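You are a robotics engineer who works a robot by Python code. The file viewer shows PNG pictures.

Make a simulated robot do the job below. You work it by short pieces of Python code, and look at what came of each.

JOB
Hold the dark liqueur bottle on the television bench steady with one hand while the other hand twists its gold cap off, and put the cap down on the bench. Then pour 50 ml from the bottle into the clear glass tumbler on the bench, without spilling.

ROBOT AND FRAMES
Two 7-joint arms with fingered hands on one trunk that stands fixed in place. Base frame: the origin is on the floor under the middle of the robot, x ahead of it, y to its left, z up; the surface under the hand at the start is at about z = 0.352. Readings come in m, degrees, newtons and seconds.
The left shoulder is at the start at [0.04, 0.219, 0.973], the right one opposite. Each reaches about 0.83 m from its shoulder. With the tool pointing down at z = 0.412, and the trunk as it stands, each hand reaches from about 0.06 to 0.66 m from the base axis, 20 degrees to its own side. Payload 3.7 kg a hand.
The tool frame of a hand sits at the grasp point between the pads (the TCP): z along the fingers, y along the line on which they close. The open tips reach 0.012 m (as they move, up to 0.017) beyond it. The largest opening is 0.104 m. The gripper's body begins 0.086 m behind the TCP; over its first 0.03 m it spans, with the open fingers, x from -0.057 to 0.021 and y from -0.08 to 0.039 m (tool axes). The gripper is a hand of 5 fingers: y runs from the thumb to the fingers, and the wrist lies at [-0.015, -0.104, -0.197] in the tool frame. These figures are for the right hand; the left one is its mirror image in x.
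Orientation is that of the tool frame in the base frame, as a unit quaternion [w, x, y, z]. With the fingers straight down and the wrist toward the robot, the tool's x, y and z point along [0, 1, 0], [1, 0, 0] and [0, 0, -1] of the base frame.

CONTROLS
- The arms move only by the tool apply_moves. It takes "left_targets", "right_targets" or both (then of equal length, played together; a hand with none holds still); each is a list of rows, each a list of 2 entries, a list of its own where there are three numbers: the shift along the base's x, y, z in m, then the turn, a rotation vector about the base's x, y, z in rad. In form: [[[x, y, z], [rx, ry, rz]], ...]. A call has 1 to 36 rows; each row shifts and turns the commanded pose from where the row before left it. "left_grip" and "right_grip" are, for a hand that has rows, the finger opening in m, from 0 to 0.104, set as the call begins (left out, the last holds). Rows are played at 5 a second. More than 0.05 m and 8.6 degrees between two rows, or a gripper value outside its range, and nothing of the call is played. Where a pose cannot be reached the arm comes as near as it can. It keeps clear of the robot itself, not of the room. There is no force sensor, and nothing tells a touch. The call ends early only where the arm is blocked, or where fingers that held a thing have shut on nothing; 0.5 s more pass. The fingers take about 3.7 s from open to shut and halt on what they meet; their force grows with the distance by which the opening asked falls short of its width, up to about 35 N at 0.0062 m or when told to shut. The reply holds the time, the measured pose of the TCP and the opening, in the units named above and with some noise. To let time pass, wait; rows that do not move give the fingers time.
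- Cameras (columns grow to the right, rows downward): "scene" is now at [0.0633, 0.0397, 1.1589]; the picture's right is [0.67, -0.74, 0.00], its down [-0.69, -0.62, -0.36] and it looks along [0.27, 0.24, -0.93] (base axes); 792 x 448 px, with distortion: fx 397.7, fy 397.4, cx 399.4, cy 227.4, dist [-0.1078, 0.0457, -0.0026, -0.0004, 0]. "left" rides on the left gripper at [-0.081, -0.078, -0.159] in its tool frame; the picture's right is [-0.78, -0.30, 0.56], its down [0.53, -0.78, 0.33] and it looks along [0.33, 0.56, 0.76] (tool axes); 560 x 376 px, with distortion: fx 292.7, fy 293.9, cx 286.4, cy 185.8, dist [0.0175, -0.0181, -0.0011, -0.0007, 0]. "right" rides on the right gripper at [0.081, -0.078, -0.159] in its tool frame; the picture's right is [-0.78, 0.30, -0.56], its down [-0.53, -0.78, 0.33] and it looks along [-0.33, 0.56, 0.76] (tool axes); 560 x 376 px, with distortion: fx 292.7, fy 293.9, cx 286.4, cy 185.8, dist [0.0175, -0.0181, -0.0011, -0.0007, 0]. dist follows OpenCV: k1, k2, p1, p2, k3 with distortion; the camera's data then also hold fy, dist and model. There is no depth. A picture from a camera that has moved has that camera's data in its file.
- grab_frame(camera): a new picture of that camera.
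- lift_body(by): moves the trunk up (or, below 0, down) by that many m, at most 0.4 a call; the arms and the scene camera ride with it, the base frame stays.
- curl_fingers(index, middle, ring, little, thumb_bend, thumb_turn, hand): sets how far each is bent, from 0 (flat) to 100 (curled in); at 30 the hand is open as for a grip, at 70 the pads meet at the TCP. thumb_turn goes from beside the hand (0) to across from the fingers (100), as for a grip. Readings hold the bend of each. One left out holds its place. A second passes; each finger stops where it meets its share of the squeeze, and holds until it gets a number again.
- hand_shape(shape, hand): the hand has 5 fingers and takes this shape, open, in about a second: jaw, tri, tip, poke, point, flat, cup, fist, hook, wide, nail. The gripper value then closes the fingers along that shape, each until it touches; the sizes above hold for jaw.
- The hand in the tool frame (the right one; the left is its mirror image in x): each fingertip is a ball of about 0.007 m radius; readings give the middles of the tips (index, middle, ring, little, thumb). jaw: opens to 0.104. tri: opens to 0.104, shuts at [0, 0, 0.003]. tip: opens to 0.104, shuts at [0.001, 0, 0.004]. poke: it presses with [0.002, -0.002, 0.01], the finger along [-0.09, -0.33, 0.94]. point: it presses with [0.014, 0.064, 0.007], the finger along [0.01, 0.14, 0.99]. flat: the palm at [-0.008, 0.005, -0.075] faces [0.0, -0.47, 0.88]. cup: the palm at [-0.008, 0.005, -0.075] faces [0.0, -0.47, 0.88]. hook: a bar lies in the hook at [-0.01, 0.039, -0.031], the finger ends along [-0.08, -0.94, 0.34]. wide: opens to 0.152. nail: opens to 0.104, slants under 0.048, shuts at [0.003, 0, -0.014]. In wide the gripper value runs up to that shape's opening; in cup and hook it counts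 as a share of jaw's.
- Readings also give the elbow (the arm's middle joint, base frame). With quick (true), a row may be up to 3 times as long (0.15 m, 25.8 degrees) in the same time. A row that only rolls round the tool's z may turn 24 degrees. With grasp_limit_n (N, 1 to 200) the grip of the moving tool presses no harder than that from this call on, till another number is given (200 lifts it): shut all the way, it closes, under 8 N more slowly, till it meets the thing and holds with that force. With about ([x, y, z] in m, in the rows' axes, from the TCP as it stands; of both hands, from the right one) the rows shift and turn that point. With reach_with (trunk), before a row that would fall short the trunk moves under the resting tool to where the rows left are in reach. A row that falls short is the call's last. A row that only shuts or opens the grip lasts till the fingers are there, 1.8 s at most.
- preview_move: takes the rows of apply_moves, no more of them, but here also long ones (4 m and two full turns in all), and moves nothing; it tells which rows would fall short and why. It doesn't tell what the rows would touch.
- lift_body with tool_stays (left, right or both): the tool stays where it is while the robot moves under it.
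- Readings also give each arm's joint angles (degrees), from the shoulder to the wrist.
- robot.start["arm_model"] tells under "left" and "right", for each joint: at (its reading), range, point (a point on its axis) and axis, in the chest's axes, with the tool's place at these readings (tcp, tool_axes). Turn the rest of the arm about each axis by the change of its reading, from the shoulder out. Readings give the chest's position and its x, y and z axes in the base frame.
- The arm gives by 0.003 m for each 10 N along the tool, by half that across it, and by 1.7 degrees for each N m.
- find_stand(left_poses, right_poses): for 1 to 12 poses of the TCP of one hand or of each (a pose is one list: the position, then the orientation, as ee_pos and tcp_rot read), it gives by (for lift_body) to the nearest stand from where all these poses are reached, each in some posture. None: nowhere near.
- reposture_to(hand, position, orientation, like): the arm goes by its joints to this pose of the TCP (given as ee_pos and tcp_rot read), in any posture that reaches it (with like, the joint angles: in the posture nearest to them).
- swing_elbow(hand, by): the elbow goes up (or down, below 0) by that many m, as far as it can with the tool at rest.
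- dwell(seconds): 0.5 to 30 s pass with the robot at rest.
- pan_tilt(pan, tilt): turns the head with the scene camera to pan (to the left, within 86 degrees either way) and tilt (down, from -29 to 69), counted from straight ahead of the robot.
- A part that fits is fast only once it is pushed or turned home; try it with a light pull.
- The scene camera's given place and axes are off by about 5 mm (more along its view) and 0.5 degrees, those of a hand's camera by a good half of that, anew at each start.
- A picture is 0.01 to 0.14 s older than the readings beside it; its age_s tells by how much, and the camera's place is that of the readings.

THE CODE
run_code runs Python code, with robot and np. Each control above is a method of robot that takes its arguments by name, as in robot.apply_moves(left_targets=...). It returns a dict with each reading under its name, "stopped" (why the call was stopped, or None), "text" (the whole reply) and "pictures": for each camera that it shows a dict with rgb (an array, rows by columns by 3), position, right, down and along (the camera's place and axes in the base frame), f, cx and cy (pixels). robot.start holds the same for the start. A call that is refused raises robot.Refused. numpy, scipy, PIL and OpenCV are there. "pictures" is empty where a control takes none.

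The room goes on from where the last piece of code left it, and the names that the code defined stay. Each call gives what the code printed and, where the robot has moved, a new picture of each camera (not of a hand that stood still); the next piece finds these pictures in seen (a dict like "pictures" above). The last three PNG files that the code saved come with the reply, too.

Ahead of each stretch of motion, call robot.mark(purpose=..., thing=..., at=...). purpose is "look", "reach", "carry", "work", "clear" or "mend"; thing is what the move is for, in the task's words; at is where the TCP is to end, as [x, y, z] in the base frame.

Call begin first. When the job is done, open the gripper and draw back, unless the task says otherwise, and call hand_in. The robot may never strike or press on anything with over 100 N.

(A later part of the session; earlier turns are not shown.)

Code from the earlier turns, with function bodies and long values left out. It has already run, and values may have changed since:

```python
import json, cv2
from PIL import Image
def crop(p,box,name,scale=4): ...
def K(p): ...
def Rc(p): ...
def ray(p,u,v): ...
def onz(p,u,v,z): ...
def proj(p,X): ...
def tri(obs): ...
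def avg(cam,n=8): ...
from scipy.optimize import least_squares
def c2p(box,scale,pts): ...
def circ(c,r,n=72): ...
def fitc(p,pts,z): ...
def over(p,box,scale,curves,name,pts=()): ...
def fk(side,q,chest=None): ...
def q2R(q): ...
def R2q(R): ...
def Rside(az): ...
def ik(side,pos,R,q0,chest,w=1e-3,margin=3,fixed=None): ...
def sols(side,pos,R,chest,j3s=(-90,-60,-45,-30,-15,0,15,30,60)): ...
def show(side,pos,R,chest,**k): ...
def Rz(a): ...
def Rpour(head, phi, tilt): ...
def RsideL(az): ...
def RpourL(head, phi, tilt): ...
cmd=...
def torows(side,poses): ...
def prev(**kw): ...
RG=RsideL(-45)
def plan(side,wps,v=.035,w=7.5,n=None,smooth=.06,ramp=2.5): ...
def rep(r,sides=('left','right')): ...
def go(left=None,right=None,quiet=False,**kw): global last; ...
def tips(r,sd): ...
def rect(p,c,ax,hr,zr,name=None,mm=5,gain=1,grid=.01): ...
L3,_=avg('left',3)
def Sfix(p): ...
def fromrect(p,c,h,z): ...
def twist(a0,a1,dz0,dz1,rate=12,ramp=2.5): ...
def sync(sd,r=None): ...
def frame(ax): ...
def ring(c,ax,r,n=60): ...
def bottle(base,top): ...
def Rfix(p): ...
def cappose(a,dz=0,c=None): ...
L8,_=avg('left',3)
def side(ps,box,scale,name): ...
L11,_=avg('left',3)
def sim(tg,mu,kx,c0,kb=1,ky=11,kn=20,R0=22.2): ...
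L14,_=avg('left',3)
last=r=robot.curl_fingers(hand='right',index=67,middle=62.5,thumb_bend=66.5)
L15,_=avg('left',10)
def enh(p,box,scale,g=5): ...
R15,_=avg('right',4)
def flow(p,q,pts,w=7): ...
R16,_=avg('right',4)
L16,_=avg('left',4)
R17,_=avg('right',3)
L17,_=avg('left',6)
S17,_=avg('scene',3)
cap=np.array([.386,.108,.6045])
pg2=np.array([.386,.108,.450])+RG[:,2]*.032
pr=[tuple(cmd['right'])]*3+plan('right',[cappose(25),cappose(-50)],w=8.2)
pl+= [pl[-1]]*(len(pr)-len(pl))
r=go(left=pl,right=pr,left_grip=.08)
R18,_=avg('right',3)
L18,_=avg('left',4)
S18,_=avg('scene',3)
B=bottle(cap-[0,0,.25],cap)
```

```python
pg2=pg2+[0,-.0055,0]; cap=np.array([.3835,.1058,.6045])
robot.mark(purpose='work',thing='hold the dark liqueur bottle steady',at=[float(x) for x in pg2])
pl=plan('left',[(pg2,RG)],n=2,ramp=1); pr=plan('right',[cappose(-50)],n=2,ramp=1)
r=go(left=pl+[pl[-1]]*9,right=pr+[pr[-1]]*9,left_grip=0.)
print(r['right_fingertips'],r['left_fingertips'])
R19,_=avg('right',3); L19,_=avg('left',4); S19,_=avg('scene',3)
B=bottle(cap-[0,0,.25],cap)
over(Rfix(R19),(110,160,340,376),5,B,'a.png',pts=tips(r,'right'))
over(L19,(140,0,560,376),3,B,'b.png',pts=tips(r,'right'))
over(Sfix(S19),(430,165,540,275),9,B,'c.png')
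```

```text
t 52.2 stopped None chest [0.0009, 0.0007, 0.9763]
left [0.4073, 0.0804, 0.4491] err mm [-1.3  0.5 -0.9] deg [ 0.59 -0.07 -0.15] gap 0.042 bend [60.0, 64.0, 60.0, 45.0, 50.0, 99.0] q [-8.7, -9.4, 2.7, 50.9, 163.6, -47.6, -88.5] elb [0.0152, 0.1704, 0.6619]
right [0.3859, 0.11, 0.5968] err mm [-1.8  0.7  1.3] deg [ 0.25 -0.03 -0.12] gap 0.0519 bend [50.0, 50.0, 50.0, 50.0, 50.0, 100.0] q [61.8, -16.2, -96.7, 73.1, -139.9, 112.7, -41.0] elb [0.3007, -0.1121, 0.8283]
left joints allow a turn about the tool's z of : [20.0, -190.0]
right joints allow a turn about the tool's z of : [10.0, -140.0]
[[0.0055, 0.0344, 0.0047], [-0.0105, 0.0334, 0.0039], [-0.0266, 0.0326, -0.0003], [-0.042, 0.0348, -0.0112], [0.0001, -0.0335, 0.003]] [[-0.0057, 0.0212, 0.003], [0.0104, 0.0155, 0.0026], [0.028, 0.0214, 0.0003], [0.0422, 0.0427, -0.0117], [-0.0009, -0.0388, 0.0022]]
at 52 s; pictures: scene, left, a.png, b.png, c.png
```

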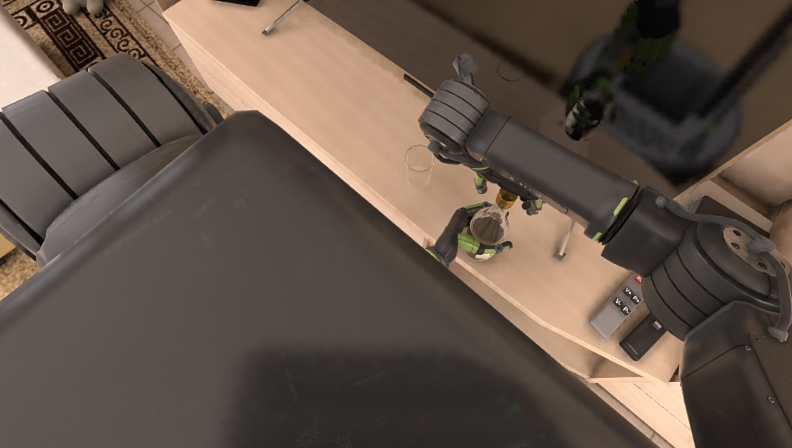

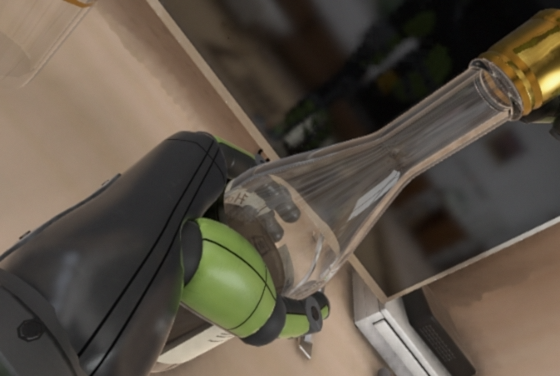

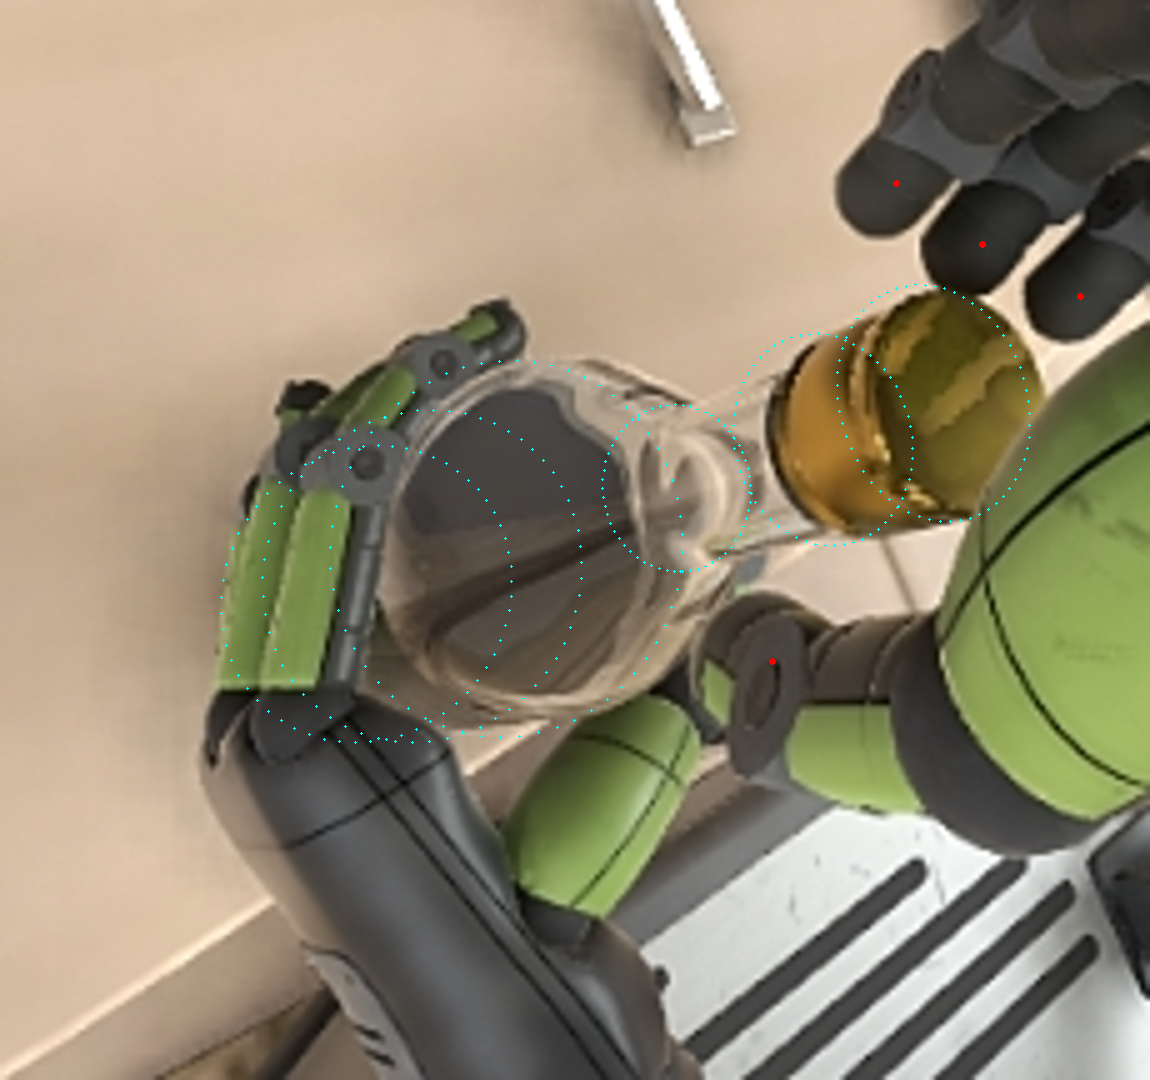

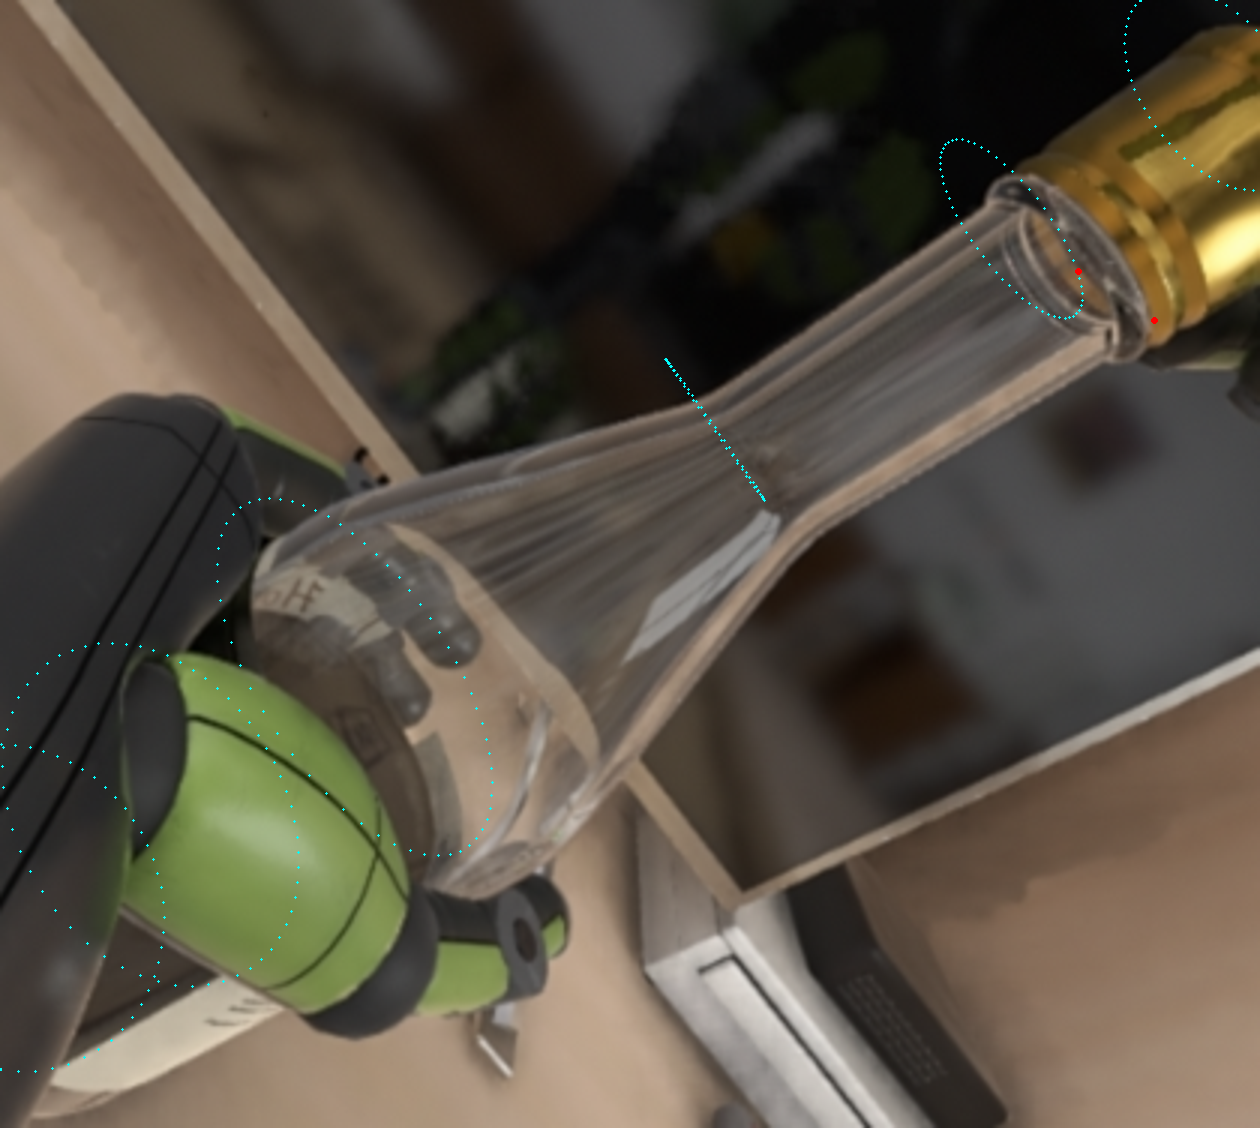

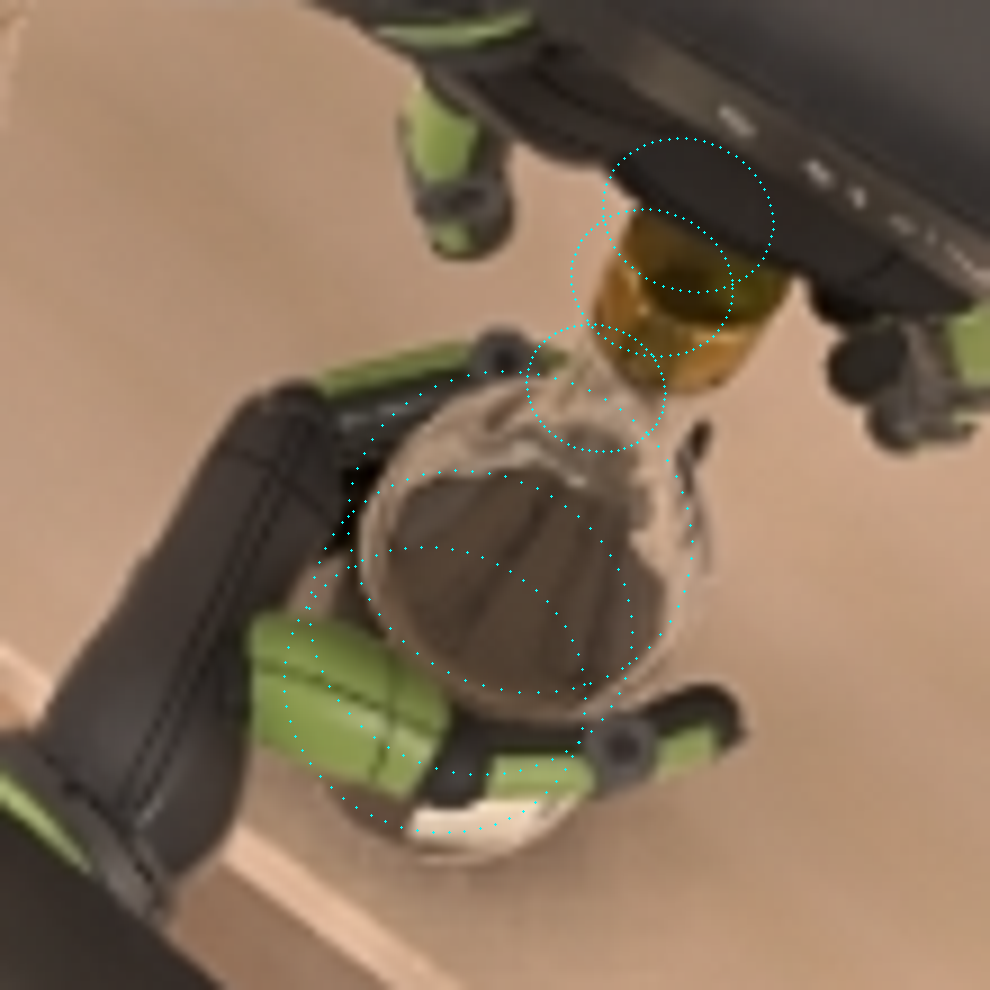

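```python
cap=np.array([.3818,.0987,.604]); OFF=np.array([-.0057,.0005,0])
robot.mark(purpose='reach',thing='gold cap',at=[float(x) for x in cappose(-50)[0]])
r=go(right=plan('right',[cappose(-50)],n=2,ramp=1))
def cage():
    global last
    last=r=robot.curl_fingers(hand='right',index=57,middle=55,ring=72.5,little=60,thumb_bend=56,thumb_turn=100)
    print(r['right_bend'],r['right_fingertips'])
    if r['right_bend'][2]<69: return False
    last=r=robot.curl_fingers(hand='right',index=67,middle=60.5,thumb_bend=64.5)
    print(r['right_bend'],r['right_fingertips']); return True
ok=cage()
Rs=[avg('right',2)[0]]; Ls=[avg('left',4)[0]]
a=-50
while ok and a<20:
    r=go(right=twist(a,a+38,0,0,rate=5,ramp=1.5)); a+=38; rep(r,['left'])
    t=np.array(r['right_fingertips']); print(a,t.tolist())
    Rs.append(avg('right',2)[0]); Ls.append(avg('left',4)[0])
    ok=(not r['stopped']) and t[1,1]-t[0,1]>.001 and t[4,1]<-.014
side(Rs,(230,170,350,300),4,'a.png')
side([Ls[0],Ls[-1]],(440,10,560,140),7,'b.png')
```

```text
t 52.9 stopped None chest [0.0009, 0.0006, 0.9763]
right [0.3861, 0.1039, 0.596] err mm [0.3 1.2 1. ] deg [ 0.22  0.08 -0.12] gap 0.0519 bend [50.0, 50.0, 50.0, 50.0, 50.0, 100.0] q [61.7, -14.9, -96.9, 74.9, -139.8, 113.0, -40.5] elb [0.3037, -0.1174, 0.8264]
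right joints allow a turn about the tool's z of : [20.0, -140.0]
[56.0, 55.0, 72.0, 60.0, 56.0, 100.0] [[0.0066, 0.0266, 0.0035], [-0.0114, 0.027, 0.0042], [-0.0272, 0.001, -0.0028], [-0.0426, 0.0212, -0.0116], [0.0004, -0.0257, 0.0034]]
[60.0, 59.0, 72.0, 60.0, 63.0, 100.0] [[0.007, 0.0176, 0.0064], [-0.0113, 0.0214, 0.0039], [-0.0272, 0.0032, -0.0022], [-0.0426, 0.0212, -0.0116], [0.0002, -0.0172, 0.0032]]
t 57.7 stopped None chest [0.0001, 0.0003, 0.9773]
right [0.3818, 0.1039, 0.5971] err mm [-0.7 -0.5  2.1] deg [ 0.48 -0.05 -0.5 ] gap 0.0168 bend [63.0, 60.0, 71.0, 60.0, 63.0, 100.0] q [63.9, -4.2, -101.3, 93.9, -150.4, 98.8, -65.8] elb [0.3225, -0.1752, 0.8298]
right joints allow a turn about the tool's z of : [60.0, -90.0]
t 57.7 stopped None chest [0.0001, 0.0003, 0.9773]
left [0.4077, 0.0798, 0.4494] err mm [-0.9 -0.1 -0.6] deg [ 0.44 -0.01  0.36] gap 0.0408 bend [59.0, 65.0, 60.0, 48.0, 50.0, 100.0] q [-8.7, -9.7, 3.0, 50.9, 163.8, -47.7, -88.8] elb [0.0111, 0.1655, 0.6602]
right joints allow a turn about the tool's z of : [60.0, -90.0]
-12 [[0.0072, 0.0131, 0.0052], [-0.0117, 0.0219, 0.0029], [-0.0274, 0.0038, -0.0018], [-0.0426, 0.0212, -0.0116], [0.0015, -0.0173, 0.0034]]
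t 60.2 stopped None chest [0.0004, 0.0001, 0.9773]
right [0.3793, 0.1046, 0.5966] err mm [0.4 1.  1.6] deg [ 0.06  0.1  -0.42] gap 0.015 bend [63.0, 58.0, 72.0, 60.0, 65.0, 98.0] q [70.3, 6.5, -106.7, 103.9, -152.0, 72.3, -92.3] elb [0.3365, -0.2344, 0.8621]
right joints allow a turn about the tool's z of : [100.0, -50.0]
t 60.2 stopped None chest [0.0004, 0.0001, 0.9773]
left [0.4076, 0.08, 0.4497] err mm [-1.   0.1 -0.3] deg [ 0.58 -0.5   0.39] gap 0.0404 bend [59.0, 64.0, 60.0, 50.0, 50.0, 100.0] q [-8.5, -9.6, 3.0, 50.4, 163.8, -48.3, -88.8] elb [0.0134, 0.1671, 0.6576]
right joints allow a turn about the tool's z of : [100.0, -50.0]
26 [[0.0072, 0.0131, 0.0052], [-0.0112, 0.0219, 0.0036], [-0.0266, 0.0033, -0.0029], [-0.0426, 0.0212, -0.0116], [0.0075, -0.0159, 0.003]]
at 60 s; pictures: scene, right, a.png, b.png
```

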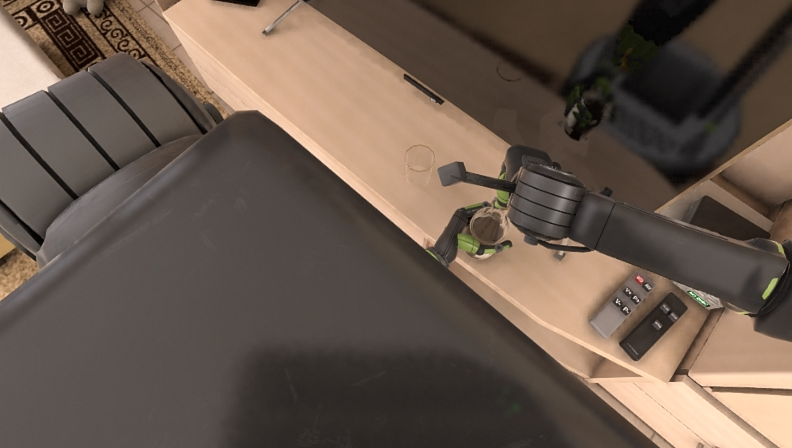

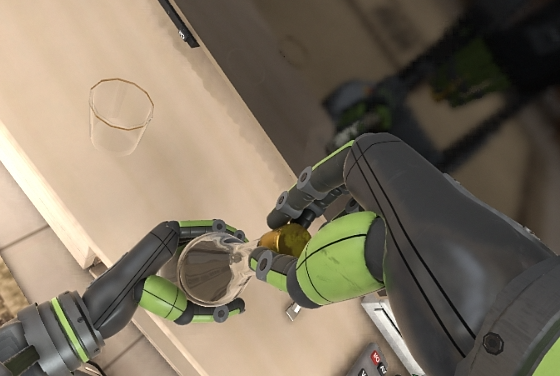

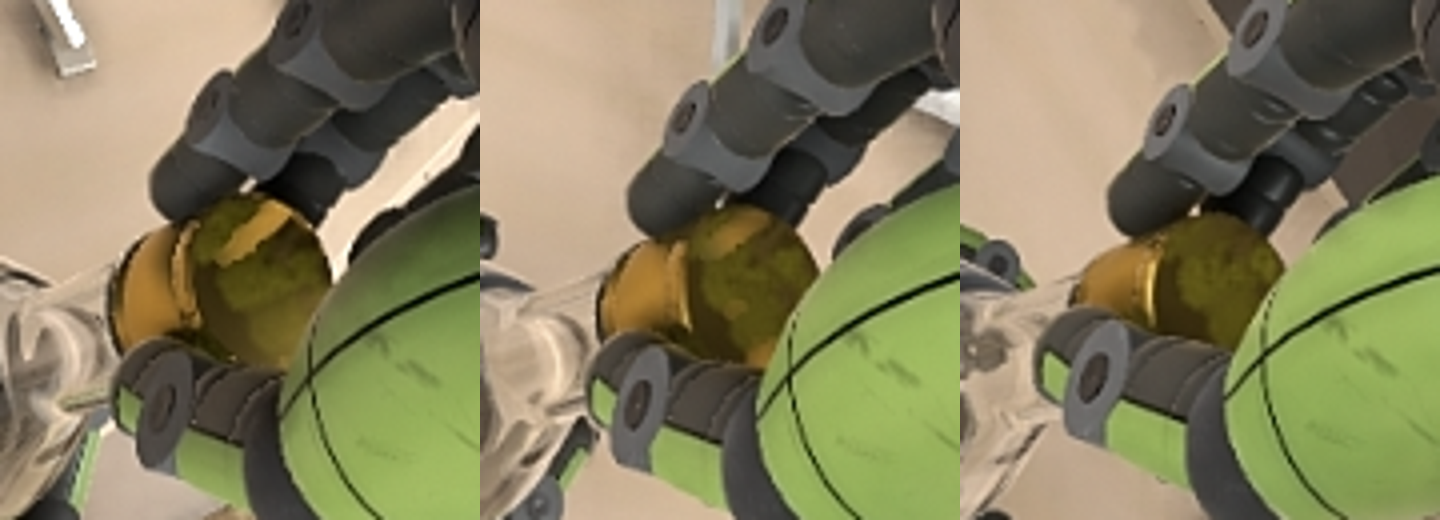

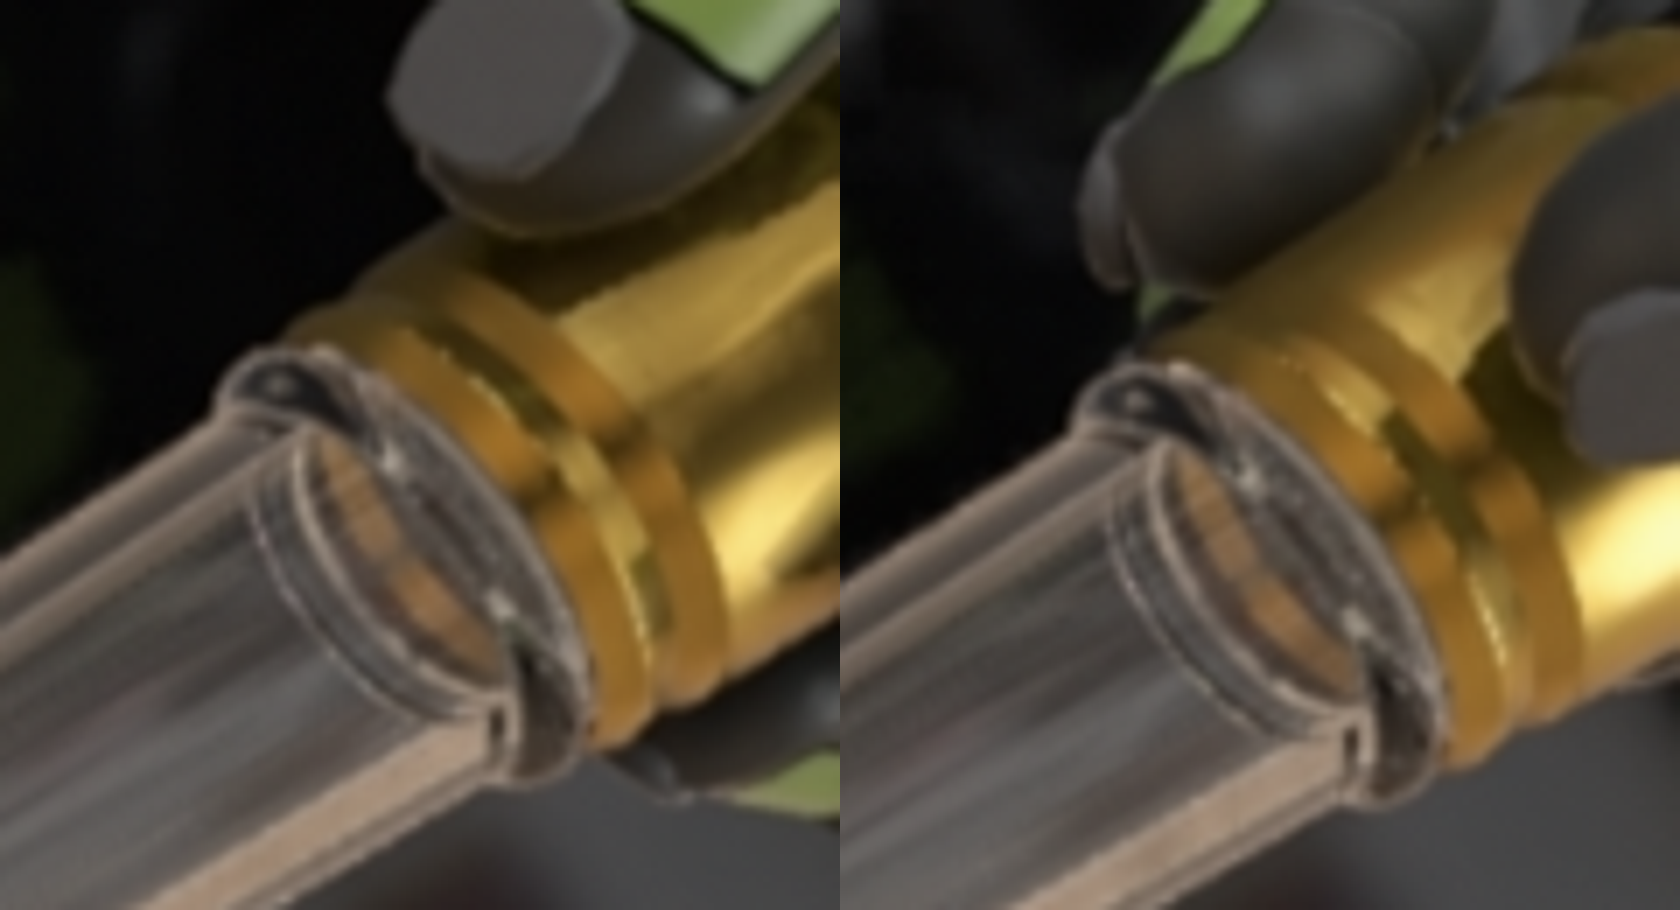

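```python
L20,L21,L22=Ls; R20,R21,R22=Rs
from scipy.ndimage import map_coordinates
def align(p,q,box):
    a=cv2.cvtColor(p['rgb'],cv2.COLOR_RGB2GRAY).astype(np.float32); b=cv2.cvtColor(q['rgb'],cv2.COLOR_RGB2GRAY).astype(np.float32)
    x0,y0,x1,y1=box; tpl=a[y0:y1,x0:x1]
    m=cv2.matchTemplate(b[0:200,400:560],tpl,cv2.TM_CCOEFF_NORMED); loc=cv2.minMaxLoc(m)[3]
    t0=np.array([loc[0]+400-x0,loc[1]-y0],float)
    Y,X=np.mgrid[y0:y1,x0:x1]; rgb=p['rgb'][y0:y1,x0:x1].astype(float)
    ax_=np.array([.8,-.6]); s_=(X-497)*ax_[0]+(Y-92)*ax_[1]; w_=(X-497)*.6+(Y-92)*.8
    mk=(s_<3)&(s_>-16)&(np.abs(w_)<40); X=X[mk];Y=Y[mk]; v=tpl[mk]
    def W(z,X,Y):
        dx=X-497;dy=Y-92; return X+z[0]+z[2]*dx-z[3]*dy, Y+z[1]+z[3]*dx+z[2]*dy
    def f(z):
        x,y=W(z,X,Y); return map_coordinates(b,[y,x],order=1)*z[4]-v
    z=least_squares(f,[*t0,0,0,1],loss='soft_l1',f_scale=8,x_scale=[1,1,.02,.02,.1],diff_step=None).x
    Yg,Xg=np.mgrid[0:376,0:560]; x,y=W(z,Xg,Yg)
    return cv2.remap(q['rgb'],x.astype(np.float32),y.astype(np.float32),cv2.INTER_CUBIC),z
ims=[]
for q in [L3,L8,L14,L16,L19,L20,L21,L22]:
    im,z=align(L20,q,(465,55,528,130)); print(z.round(3))
    s_,w_=np.meshgrid(np.arange(45,-20,-.1),np.arange(-45,45,.4),indexing='ij')
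    ims.append(cv2.remap(im,(497+.8*s_+.6*w_).astype(np.float32),(92-.6*s_+.8*w_).astype(np.float32),cv2.INTER_CUBIC))
Image.fromarray(np.hstack(ims)).save('a.png')
```

```text
[-11.821   8.637  -0.116   0.05    0.988]
[-14.314   2.948  -0.081   0.069   0.998]
[-9.325  3.211 -0.059  0.047  0.98 ]
[ -0.822 -17.036   0.016  -0.052   1.021]
[-1.741 -1.59  -0.001 -0.016  0.989]
[0. 0. 0. 0. 1.]
[2.684 2.75  0.003 0.013 0.968]
[2.224 2.445 0.    0.009 0.995]
at 60 s; pictures: a.png
```

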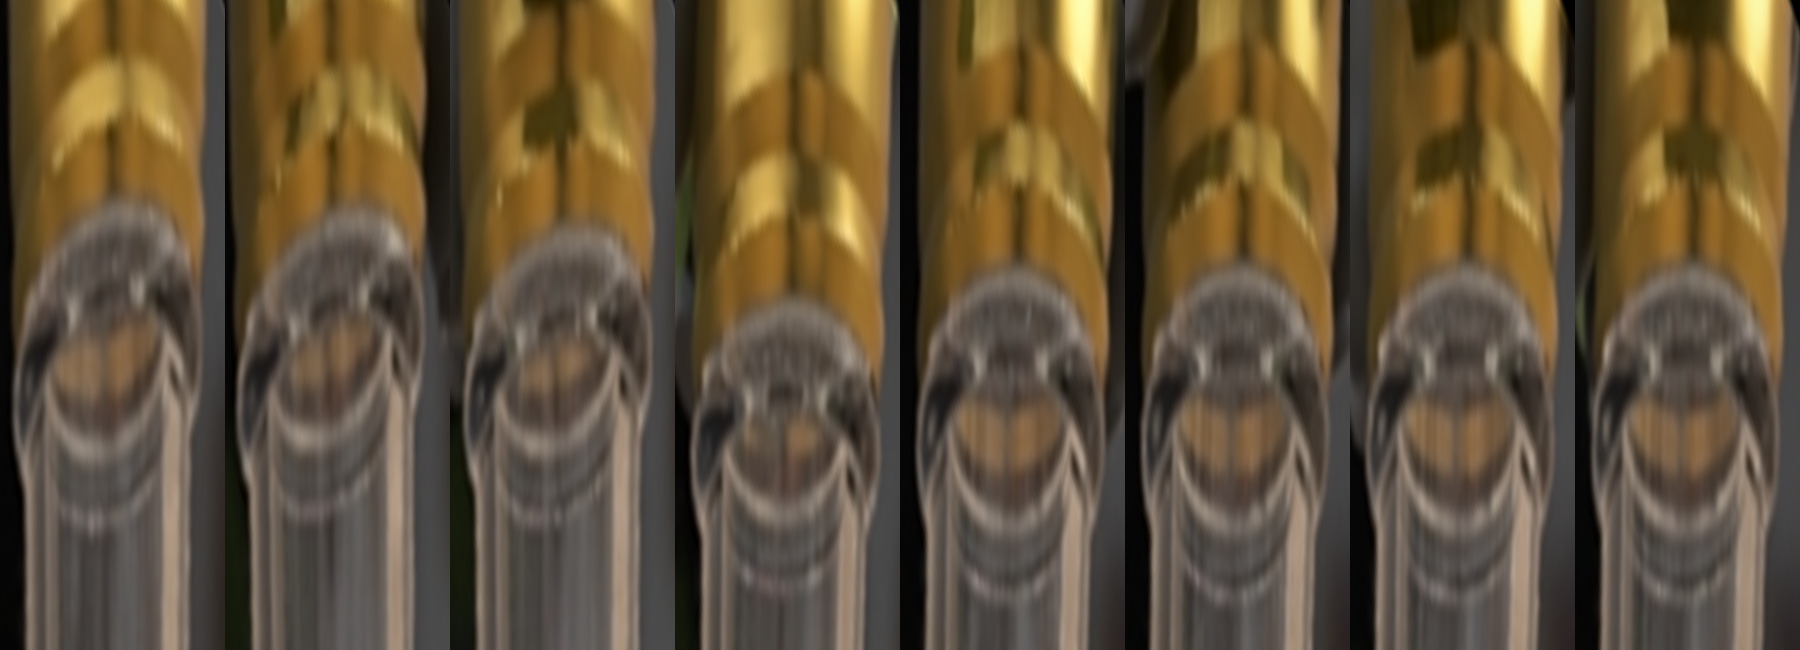

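```python
robot.mark(purpose='mend',thing='gold cap',at=[float(x) for x in cmd['right'][0]])
r=go(right=[tuple(cmd['right'])],right_grip=.05); rep(r,['left'])
R23,_=avg('right',6); L23,_=avg('left',8); S23,_=avg('scene',3)
im,z=align(L19,L23,(465,55,528,130)); print(z)
q=dict(L23); q['rgb']=im
def bright(p,g=2): 
    q=dict(p); q['rgb']=np.clip(p['rgb'].astype(float)*g,0,255).astype(np.uint8); return q
side([bright(L19,1.6),bright(q,1.6)],(465,0,560,130),9,'a.png')
side([R19,R23],(250,205,330,280),10,'b.png')
def intool(p,u,v,r,sd,x):
    R=q2R(r[sd+'_tcp_rot']); o=R.T@(p['position']-r[sd+'_ee_pos']); d=R.T@ray(p,u,v); return (o+d*(x-o[0])/d[0]).round(4)
fake={'left_ee_pos':[0.4073,0.0804,0.4491],'left_tcp_rot':R2q(RG)}
for n,pt in [('DIP',(442,365)),('PIP',(367,463)),('MCP',(295,715)),('tip',(498,333)),('palm1',(355,700)),('palm2',(440,740)),('palm3',(505,850))]:
    print(n,intool(Rfix(R19),*c2p((110,160),5,[pt])[0],fake,'left',-.013 if 'IP' in n else -.006))
```

```text
t 61.4 stopped None chest [0.0006, 0.0002, 0.9773]
right [0.379, 0.1043, 0.5961] err mm [0.1 0.7 1.1] deg [-0.07  0.32 -0.42] gap 0.051 bend [50.0, 50.0, 51.0, 51.0, 51.0, 100.0] q [70.3, 6.6, -106.7, 103.9, -152.0, 72.2, -92.4] elb [0.3365, -0.2344, 0.8621]
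right joints allow a turn about the tool's z of : [100.0, -50.0]
t 61.4 stopped None chest [0.0006, 0.0002, 0.9773]
left [0.4088, 0.081, 0.4496] err mm [ 0.2  1.1 -0.4] deg [ 0.28 -0.38  0.03] gap 0.0399 bend [59.0, 64.0, 60.0, 50.0, 50.0, 99.0] q [-8.4, -9.3, 2.8, 50.3, 163.8, -48.2, -88.3] elb [0.0143, 0.1685, 0.6604]
right joints allow a turn about the tool's z of : [100.0, -50.0]
[ 2.0068  1.6831 -0.0027  0.018   0.981 ]
DIP [-0.013   0.0302 -0.0094]
PIP [-0.013   0.0361 -0.0328]
MCP [-0.006   0.0283 -0.0772]
tip [-0.006   0.0204  0.0041]
palm1 [-0.006   0.0191 -0.0717]
palm2 [-0.006   0.0011 -0.0736]
palm3 [-0.006  -0.0185 -0.088 ]
at 61 s; pictures: scene, right, a.png, b.png
```

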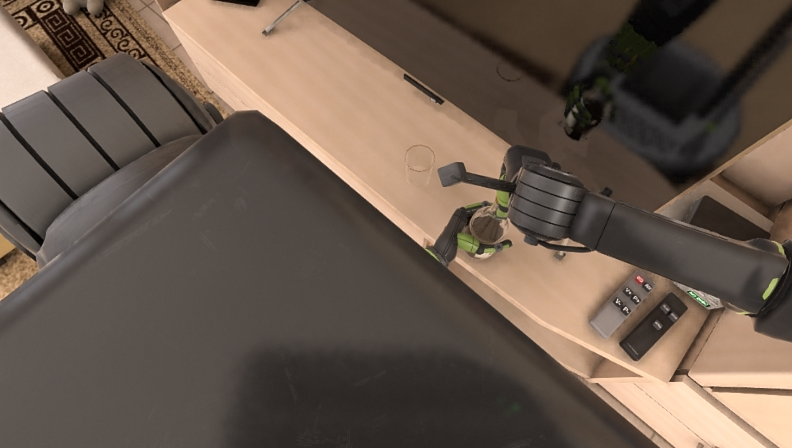

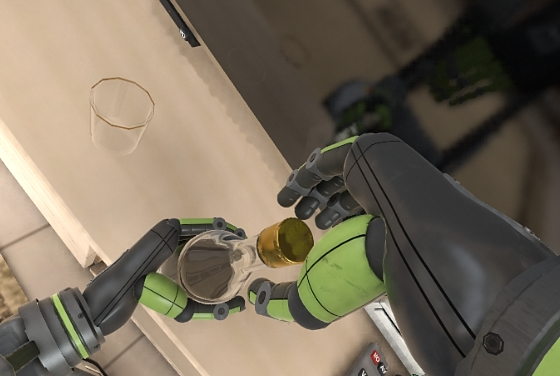

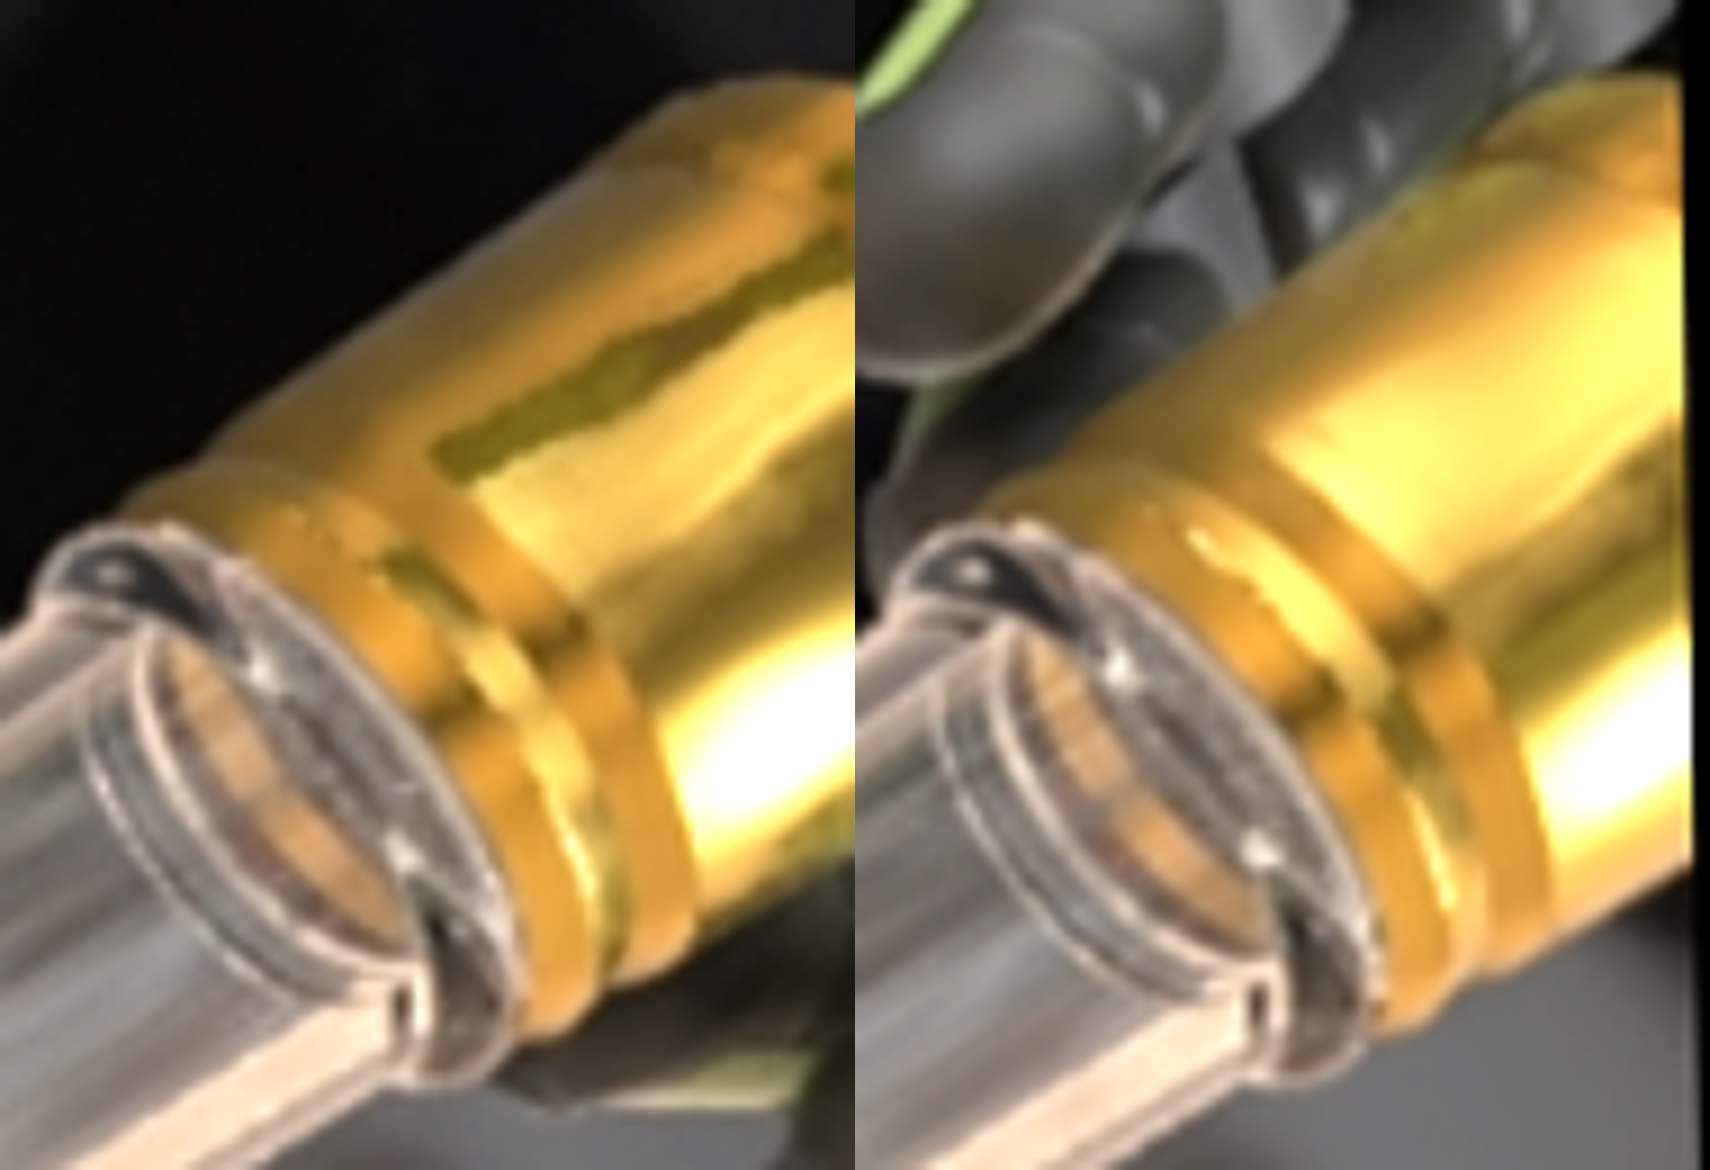

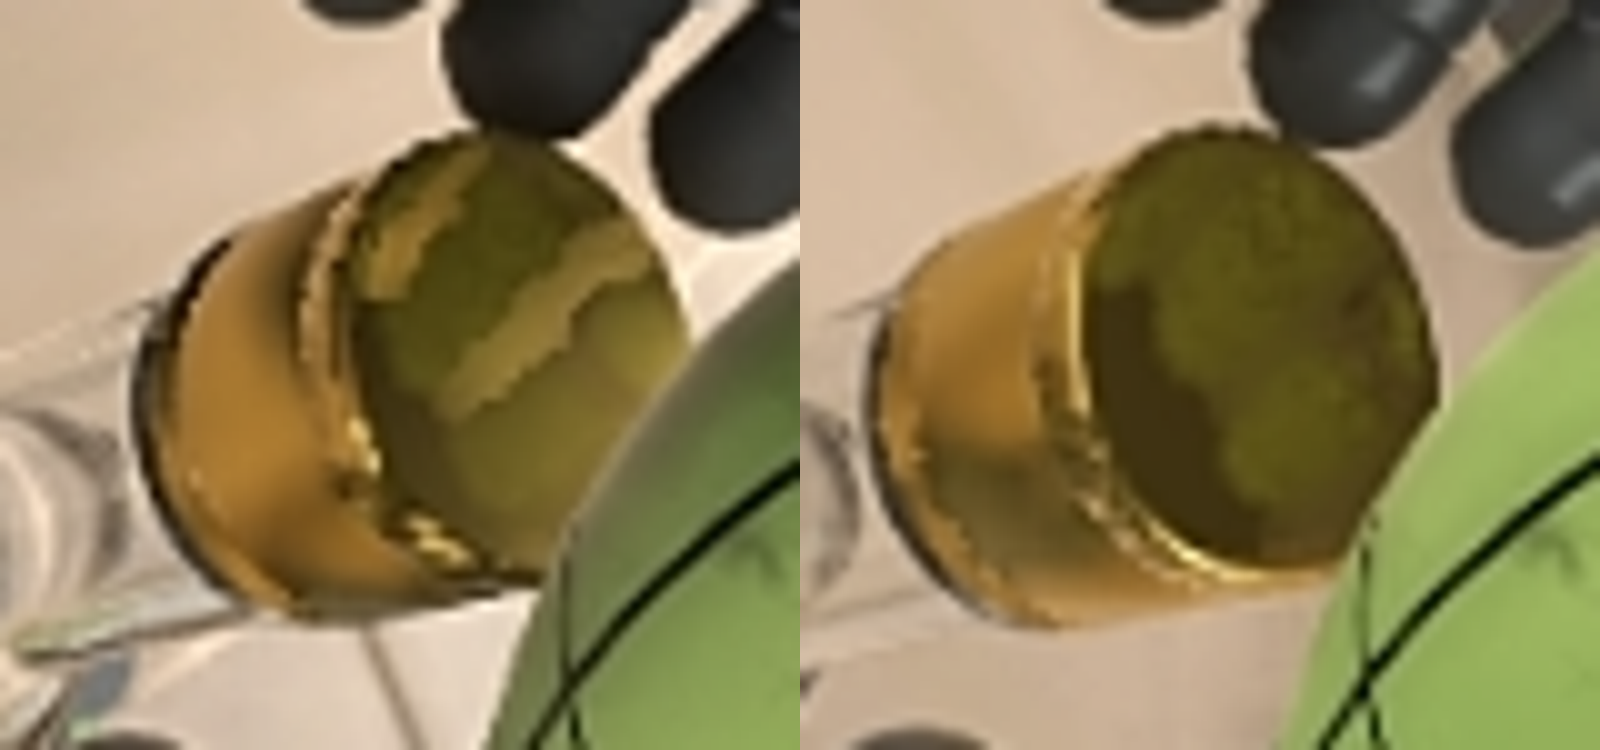

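```python
robot.mark(purpose='reach',thing='gold cap',at=[float(x) for x in cappose(-50)[0]])
r=go(right=twist(26,-50,0,0,rate=8.2,ramp=2))
R24,_=avg('right',8); L24,_=avg('left',8)
def capfit(p,c0):
    # fit top circle (tool z fixed) to the gold outline, return centre in px
    return c0
side([R18,R19,R20,R24],(255,210,320,275),7,'a.png')
im,z=align(L19,L24,(465,55,528,130)); q=dict(L24); q['rgb']=im; print(z)
side([bright(L19,2),bright(q,2)],(515,0,560,45),18,'b.png')
```

```text
t 64.2 stopped None chest [0.0004, 0.0008, 0.9775]
right [0.3865, 0.1034, 0.5947] err mm [ 0.7  0.7 -0.3] deg [ 0.07  0.15 -0.59] gap 0.0502 bend [51.0, 50.0, 51.0, 51.0, 51.0, 100.0] q [59.9, -15.1, -94.9, 74.3, -142.6, 114.3, -41.9] elb [0.2989, -0.1192, 0.82]
right joints allow a turn about the tool's z of : [20.0, -140.0]
[ 0.7031  1.1342 -0.0043  0.0143  0.9766]
at 64 s; pictures: scene, right, a.png, b.png
```

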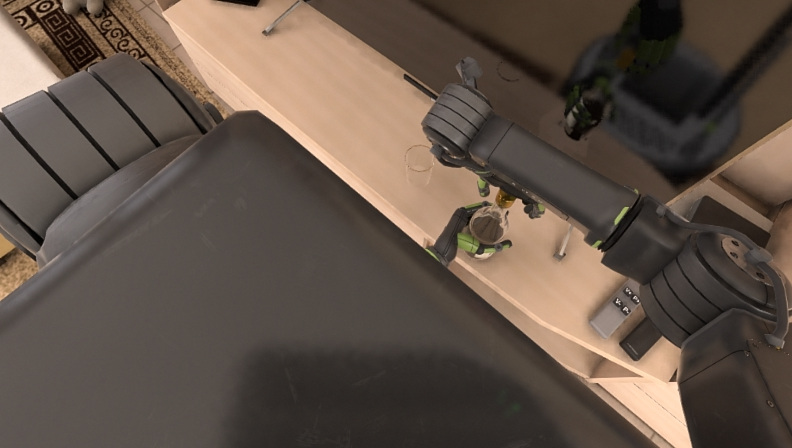

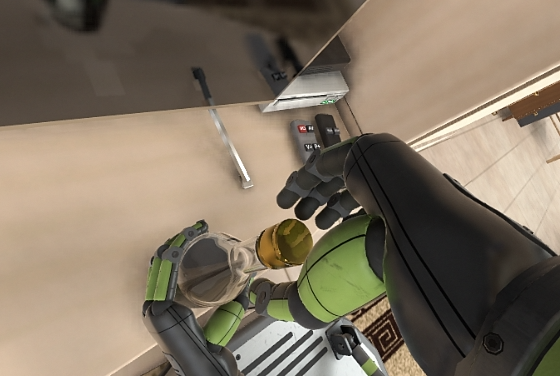

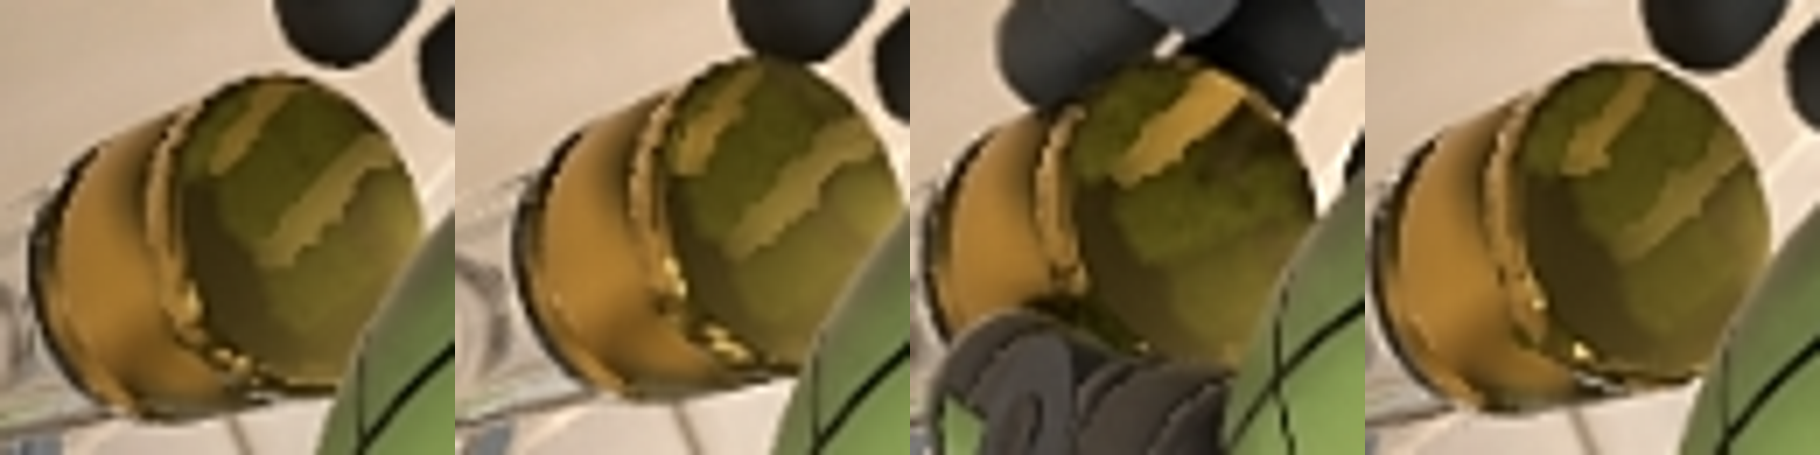

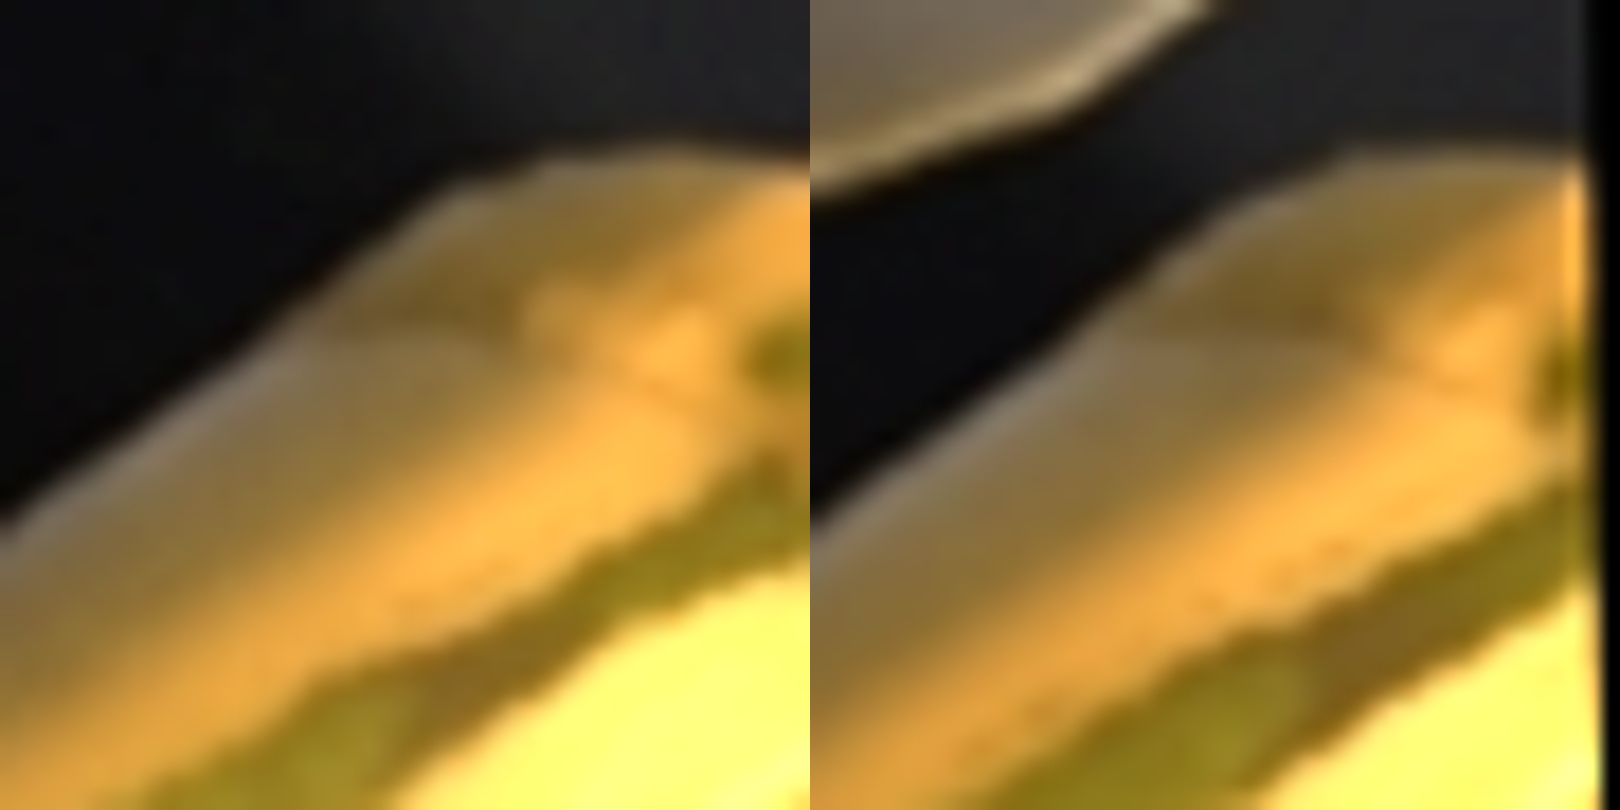

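```python
ims=[];ims2=[]
for q in [L18,L19,L20,L21,L22,L23,L24]:
    im,z=align(L19,q,(465,55,528,130)); q=dict(q); q['rgb']=im
    ims.append(cv2.resize(bright(q,2)['rgb'][3:35,526:558],None,fx=12,fy=12,interpolation=cv2.INTER_CUBIC))
    e=enh(q,(520,0,560,45),12,g=3)[36:36+384,72:72+384]; ims2.append(np.dstack([e]*3))
z_=np.zeros_like(ims[0])
Image.fromarray(np.vstack([np.hstack(ims[:4]),np.hstack(ims2[:4]),np.hstack(ims[4:]+[z_]),np.hstack(ims2[4:]+[z_])])).save('a.png')
```

```text
at 64 s; pictures: a.png
```

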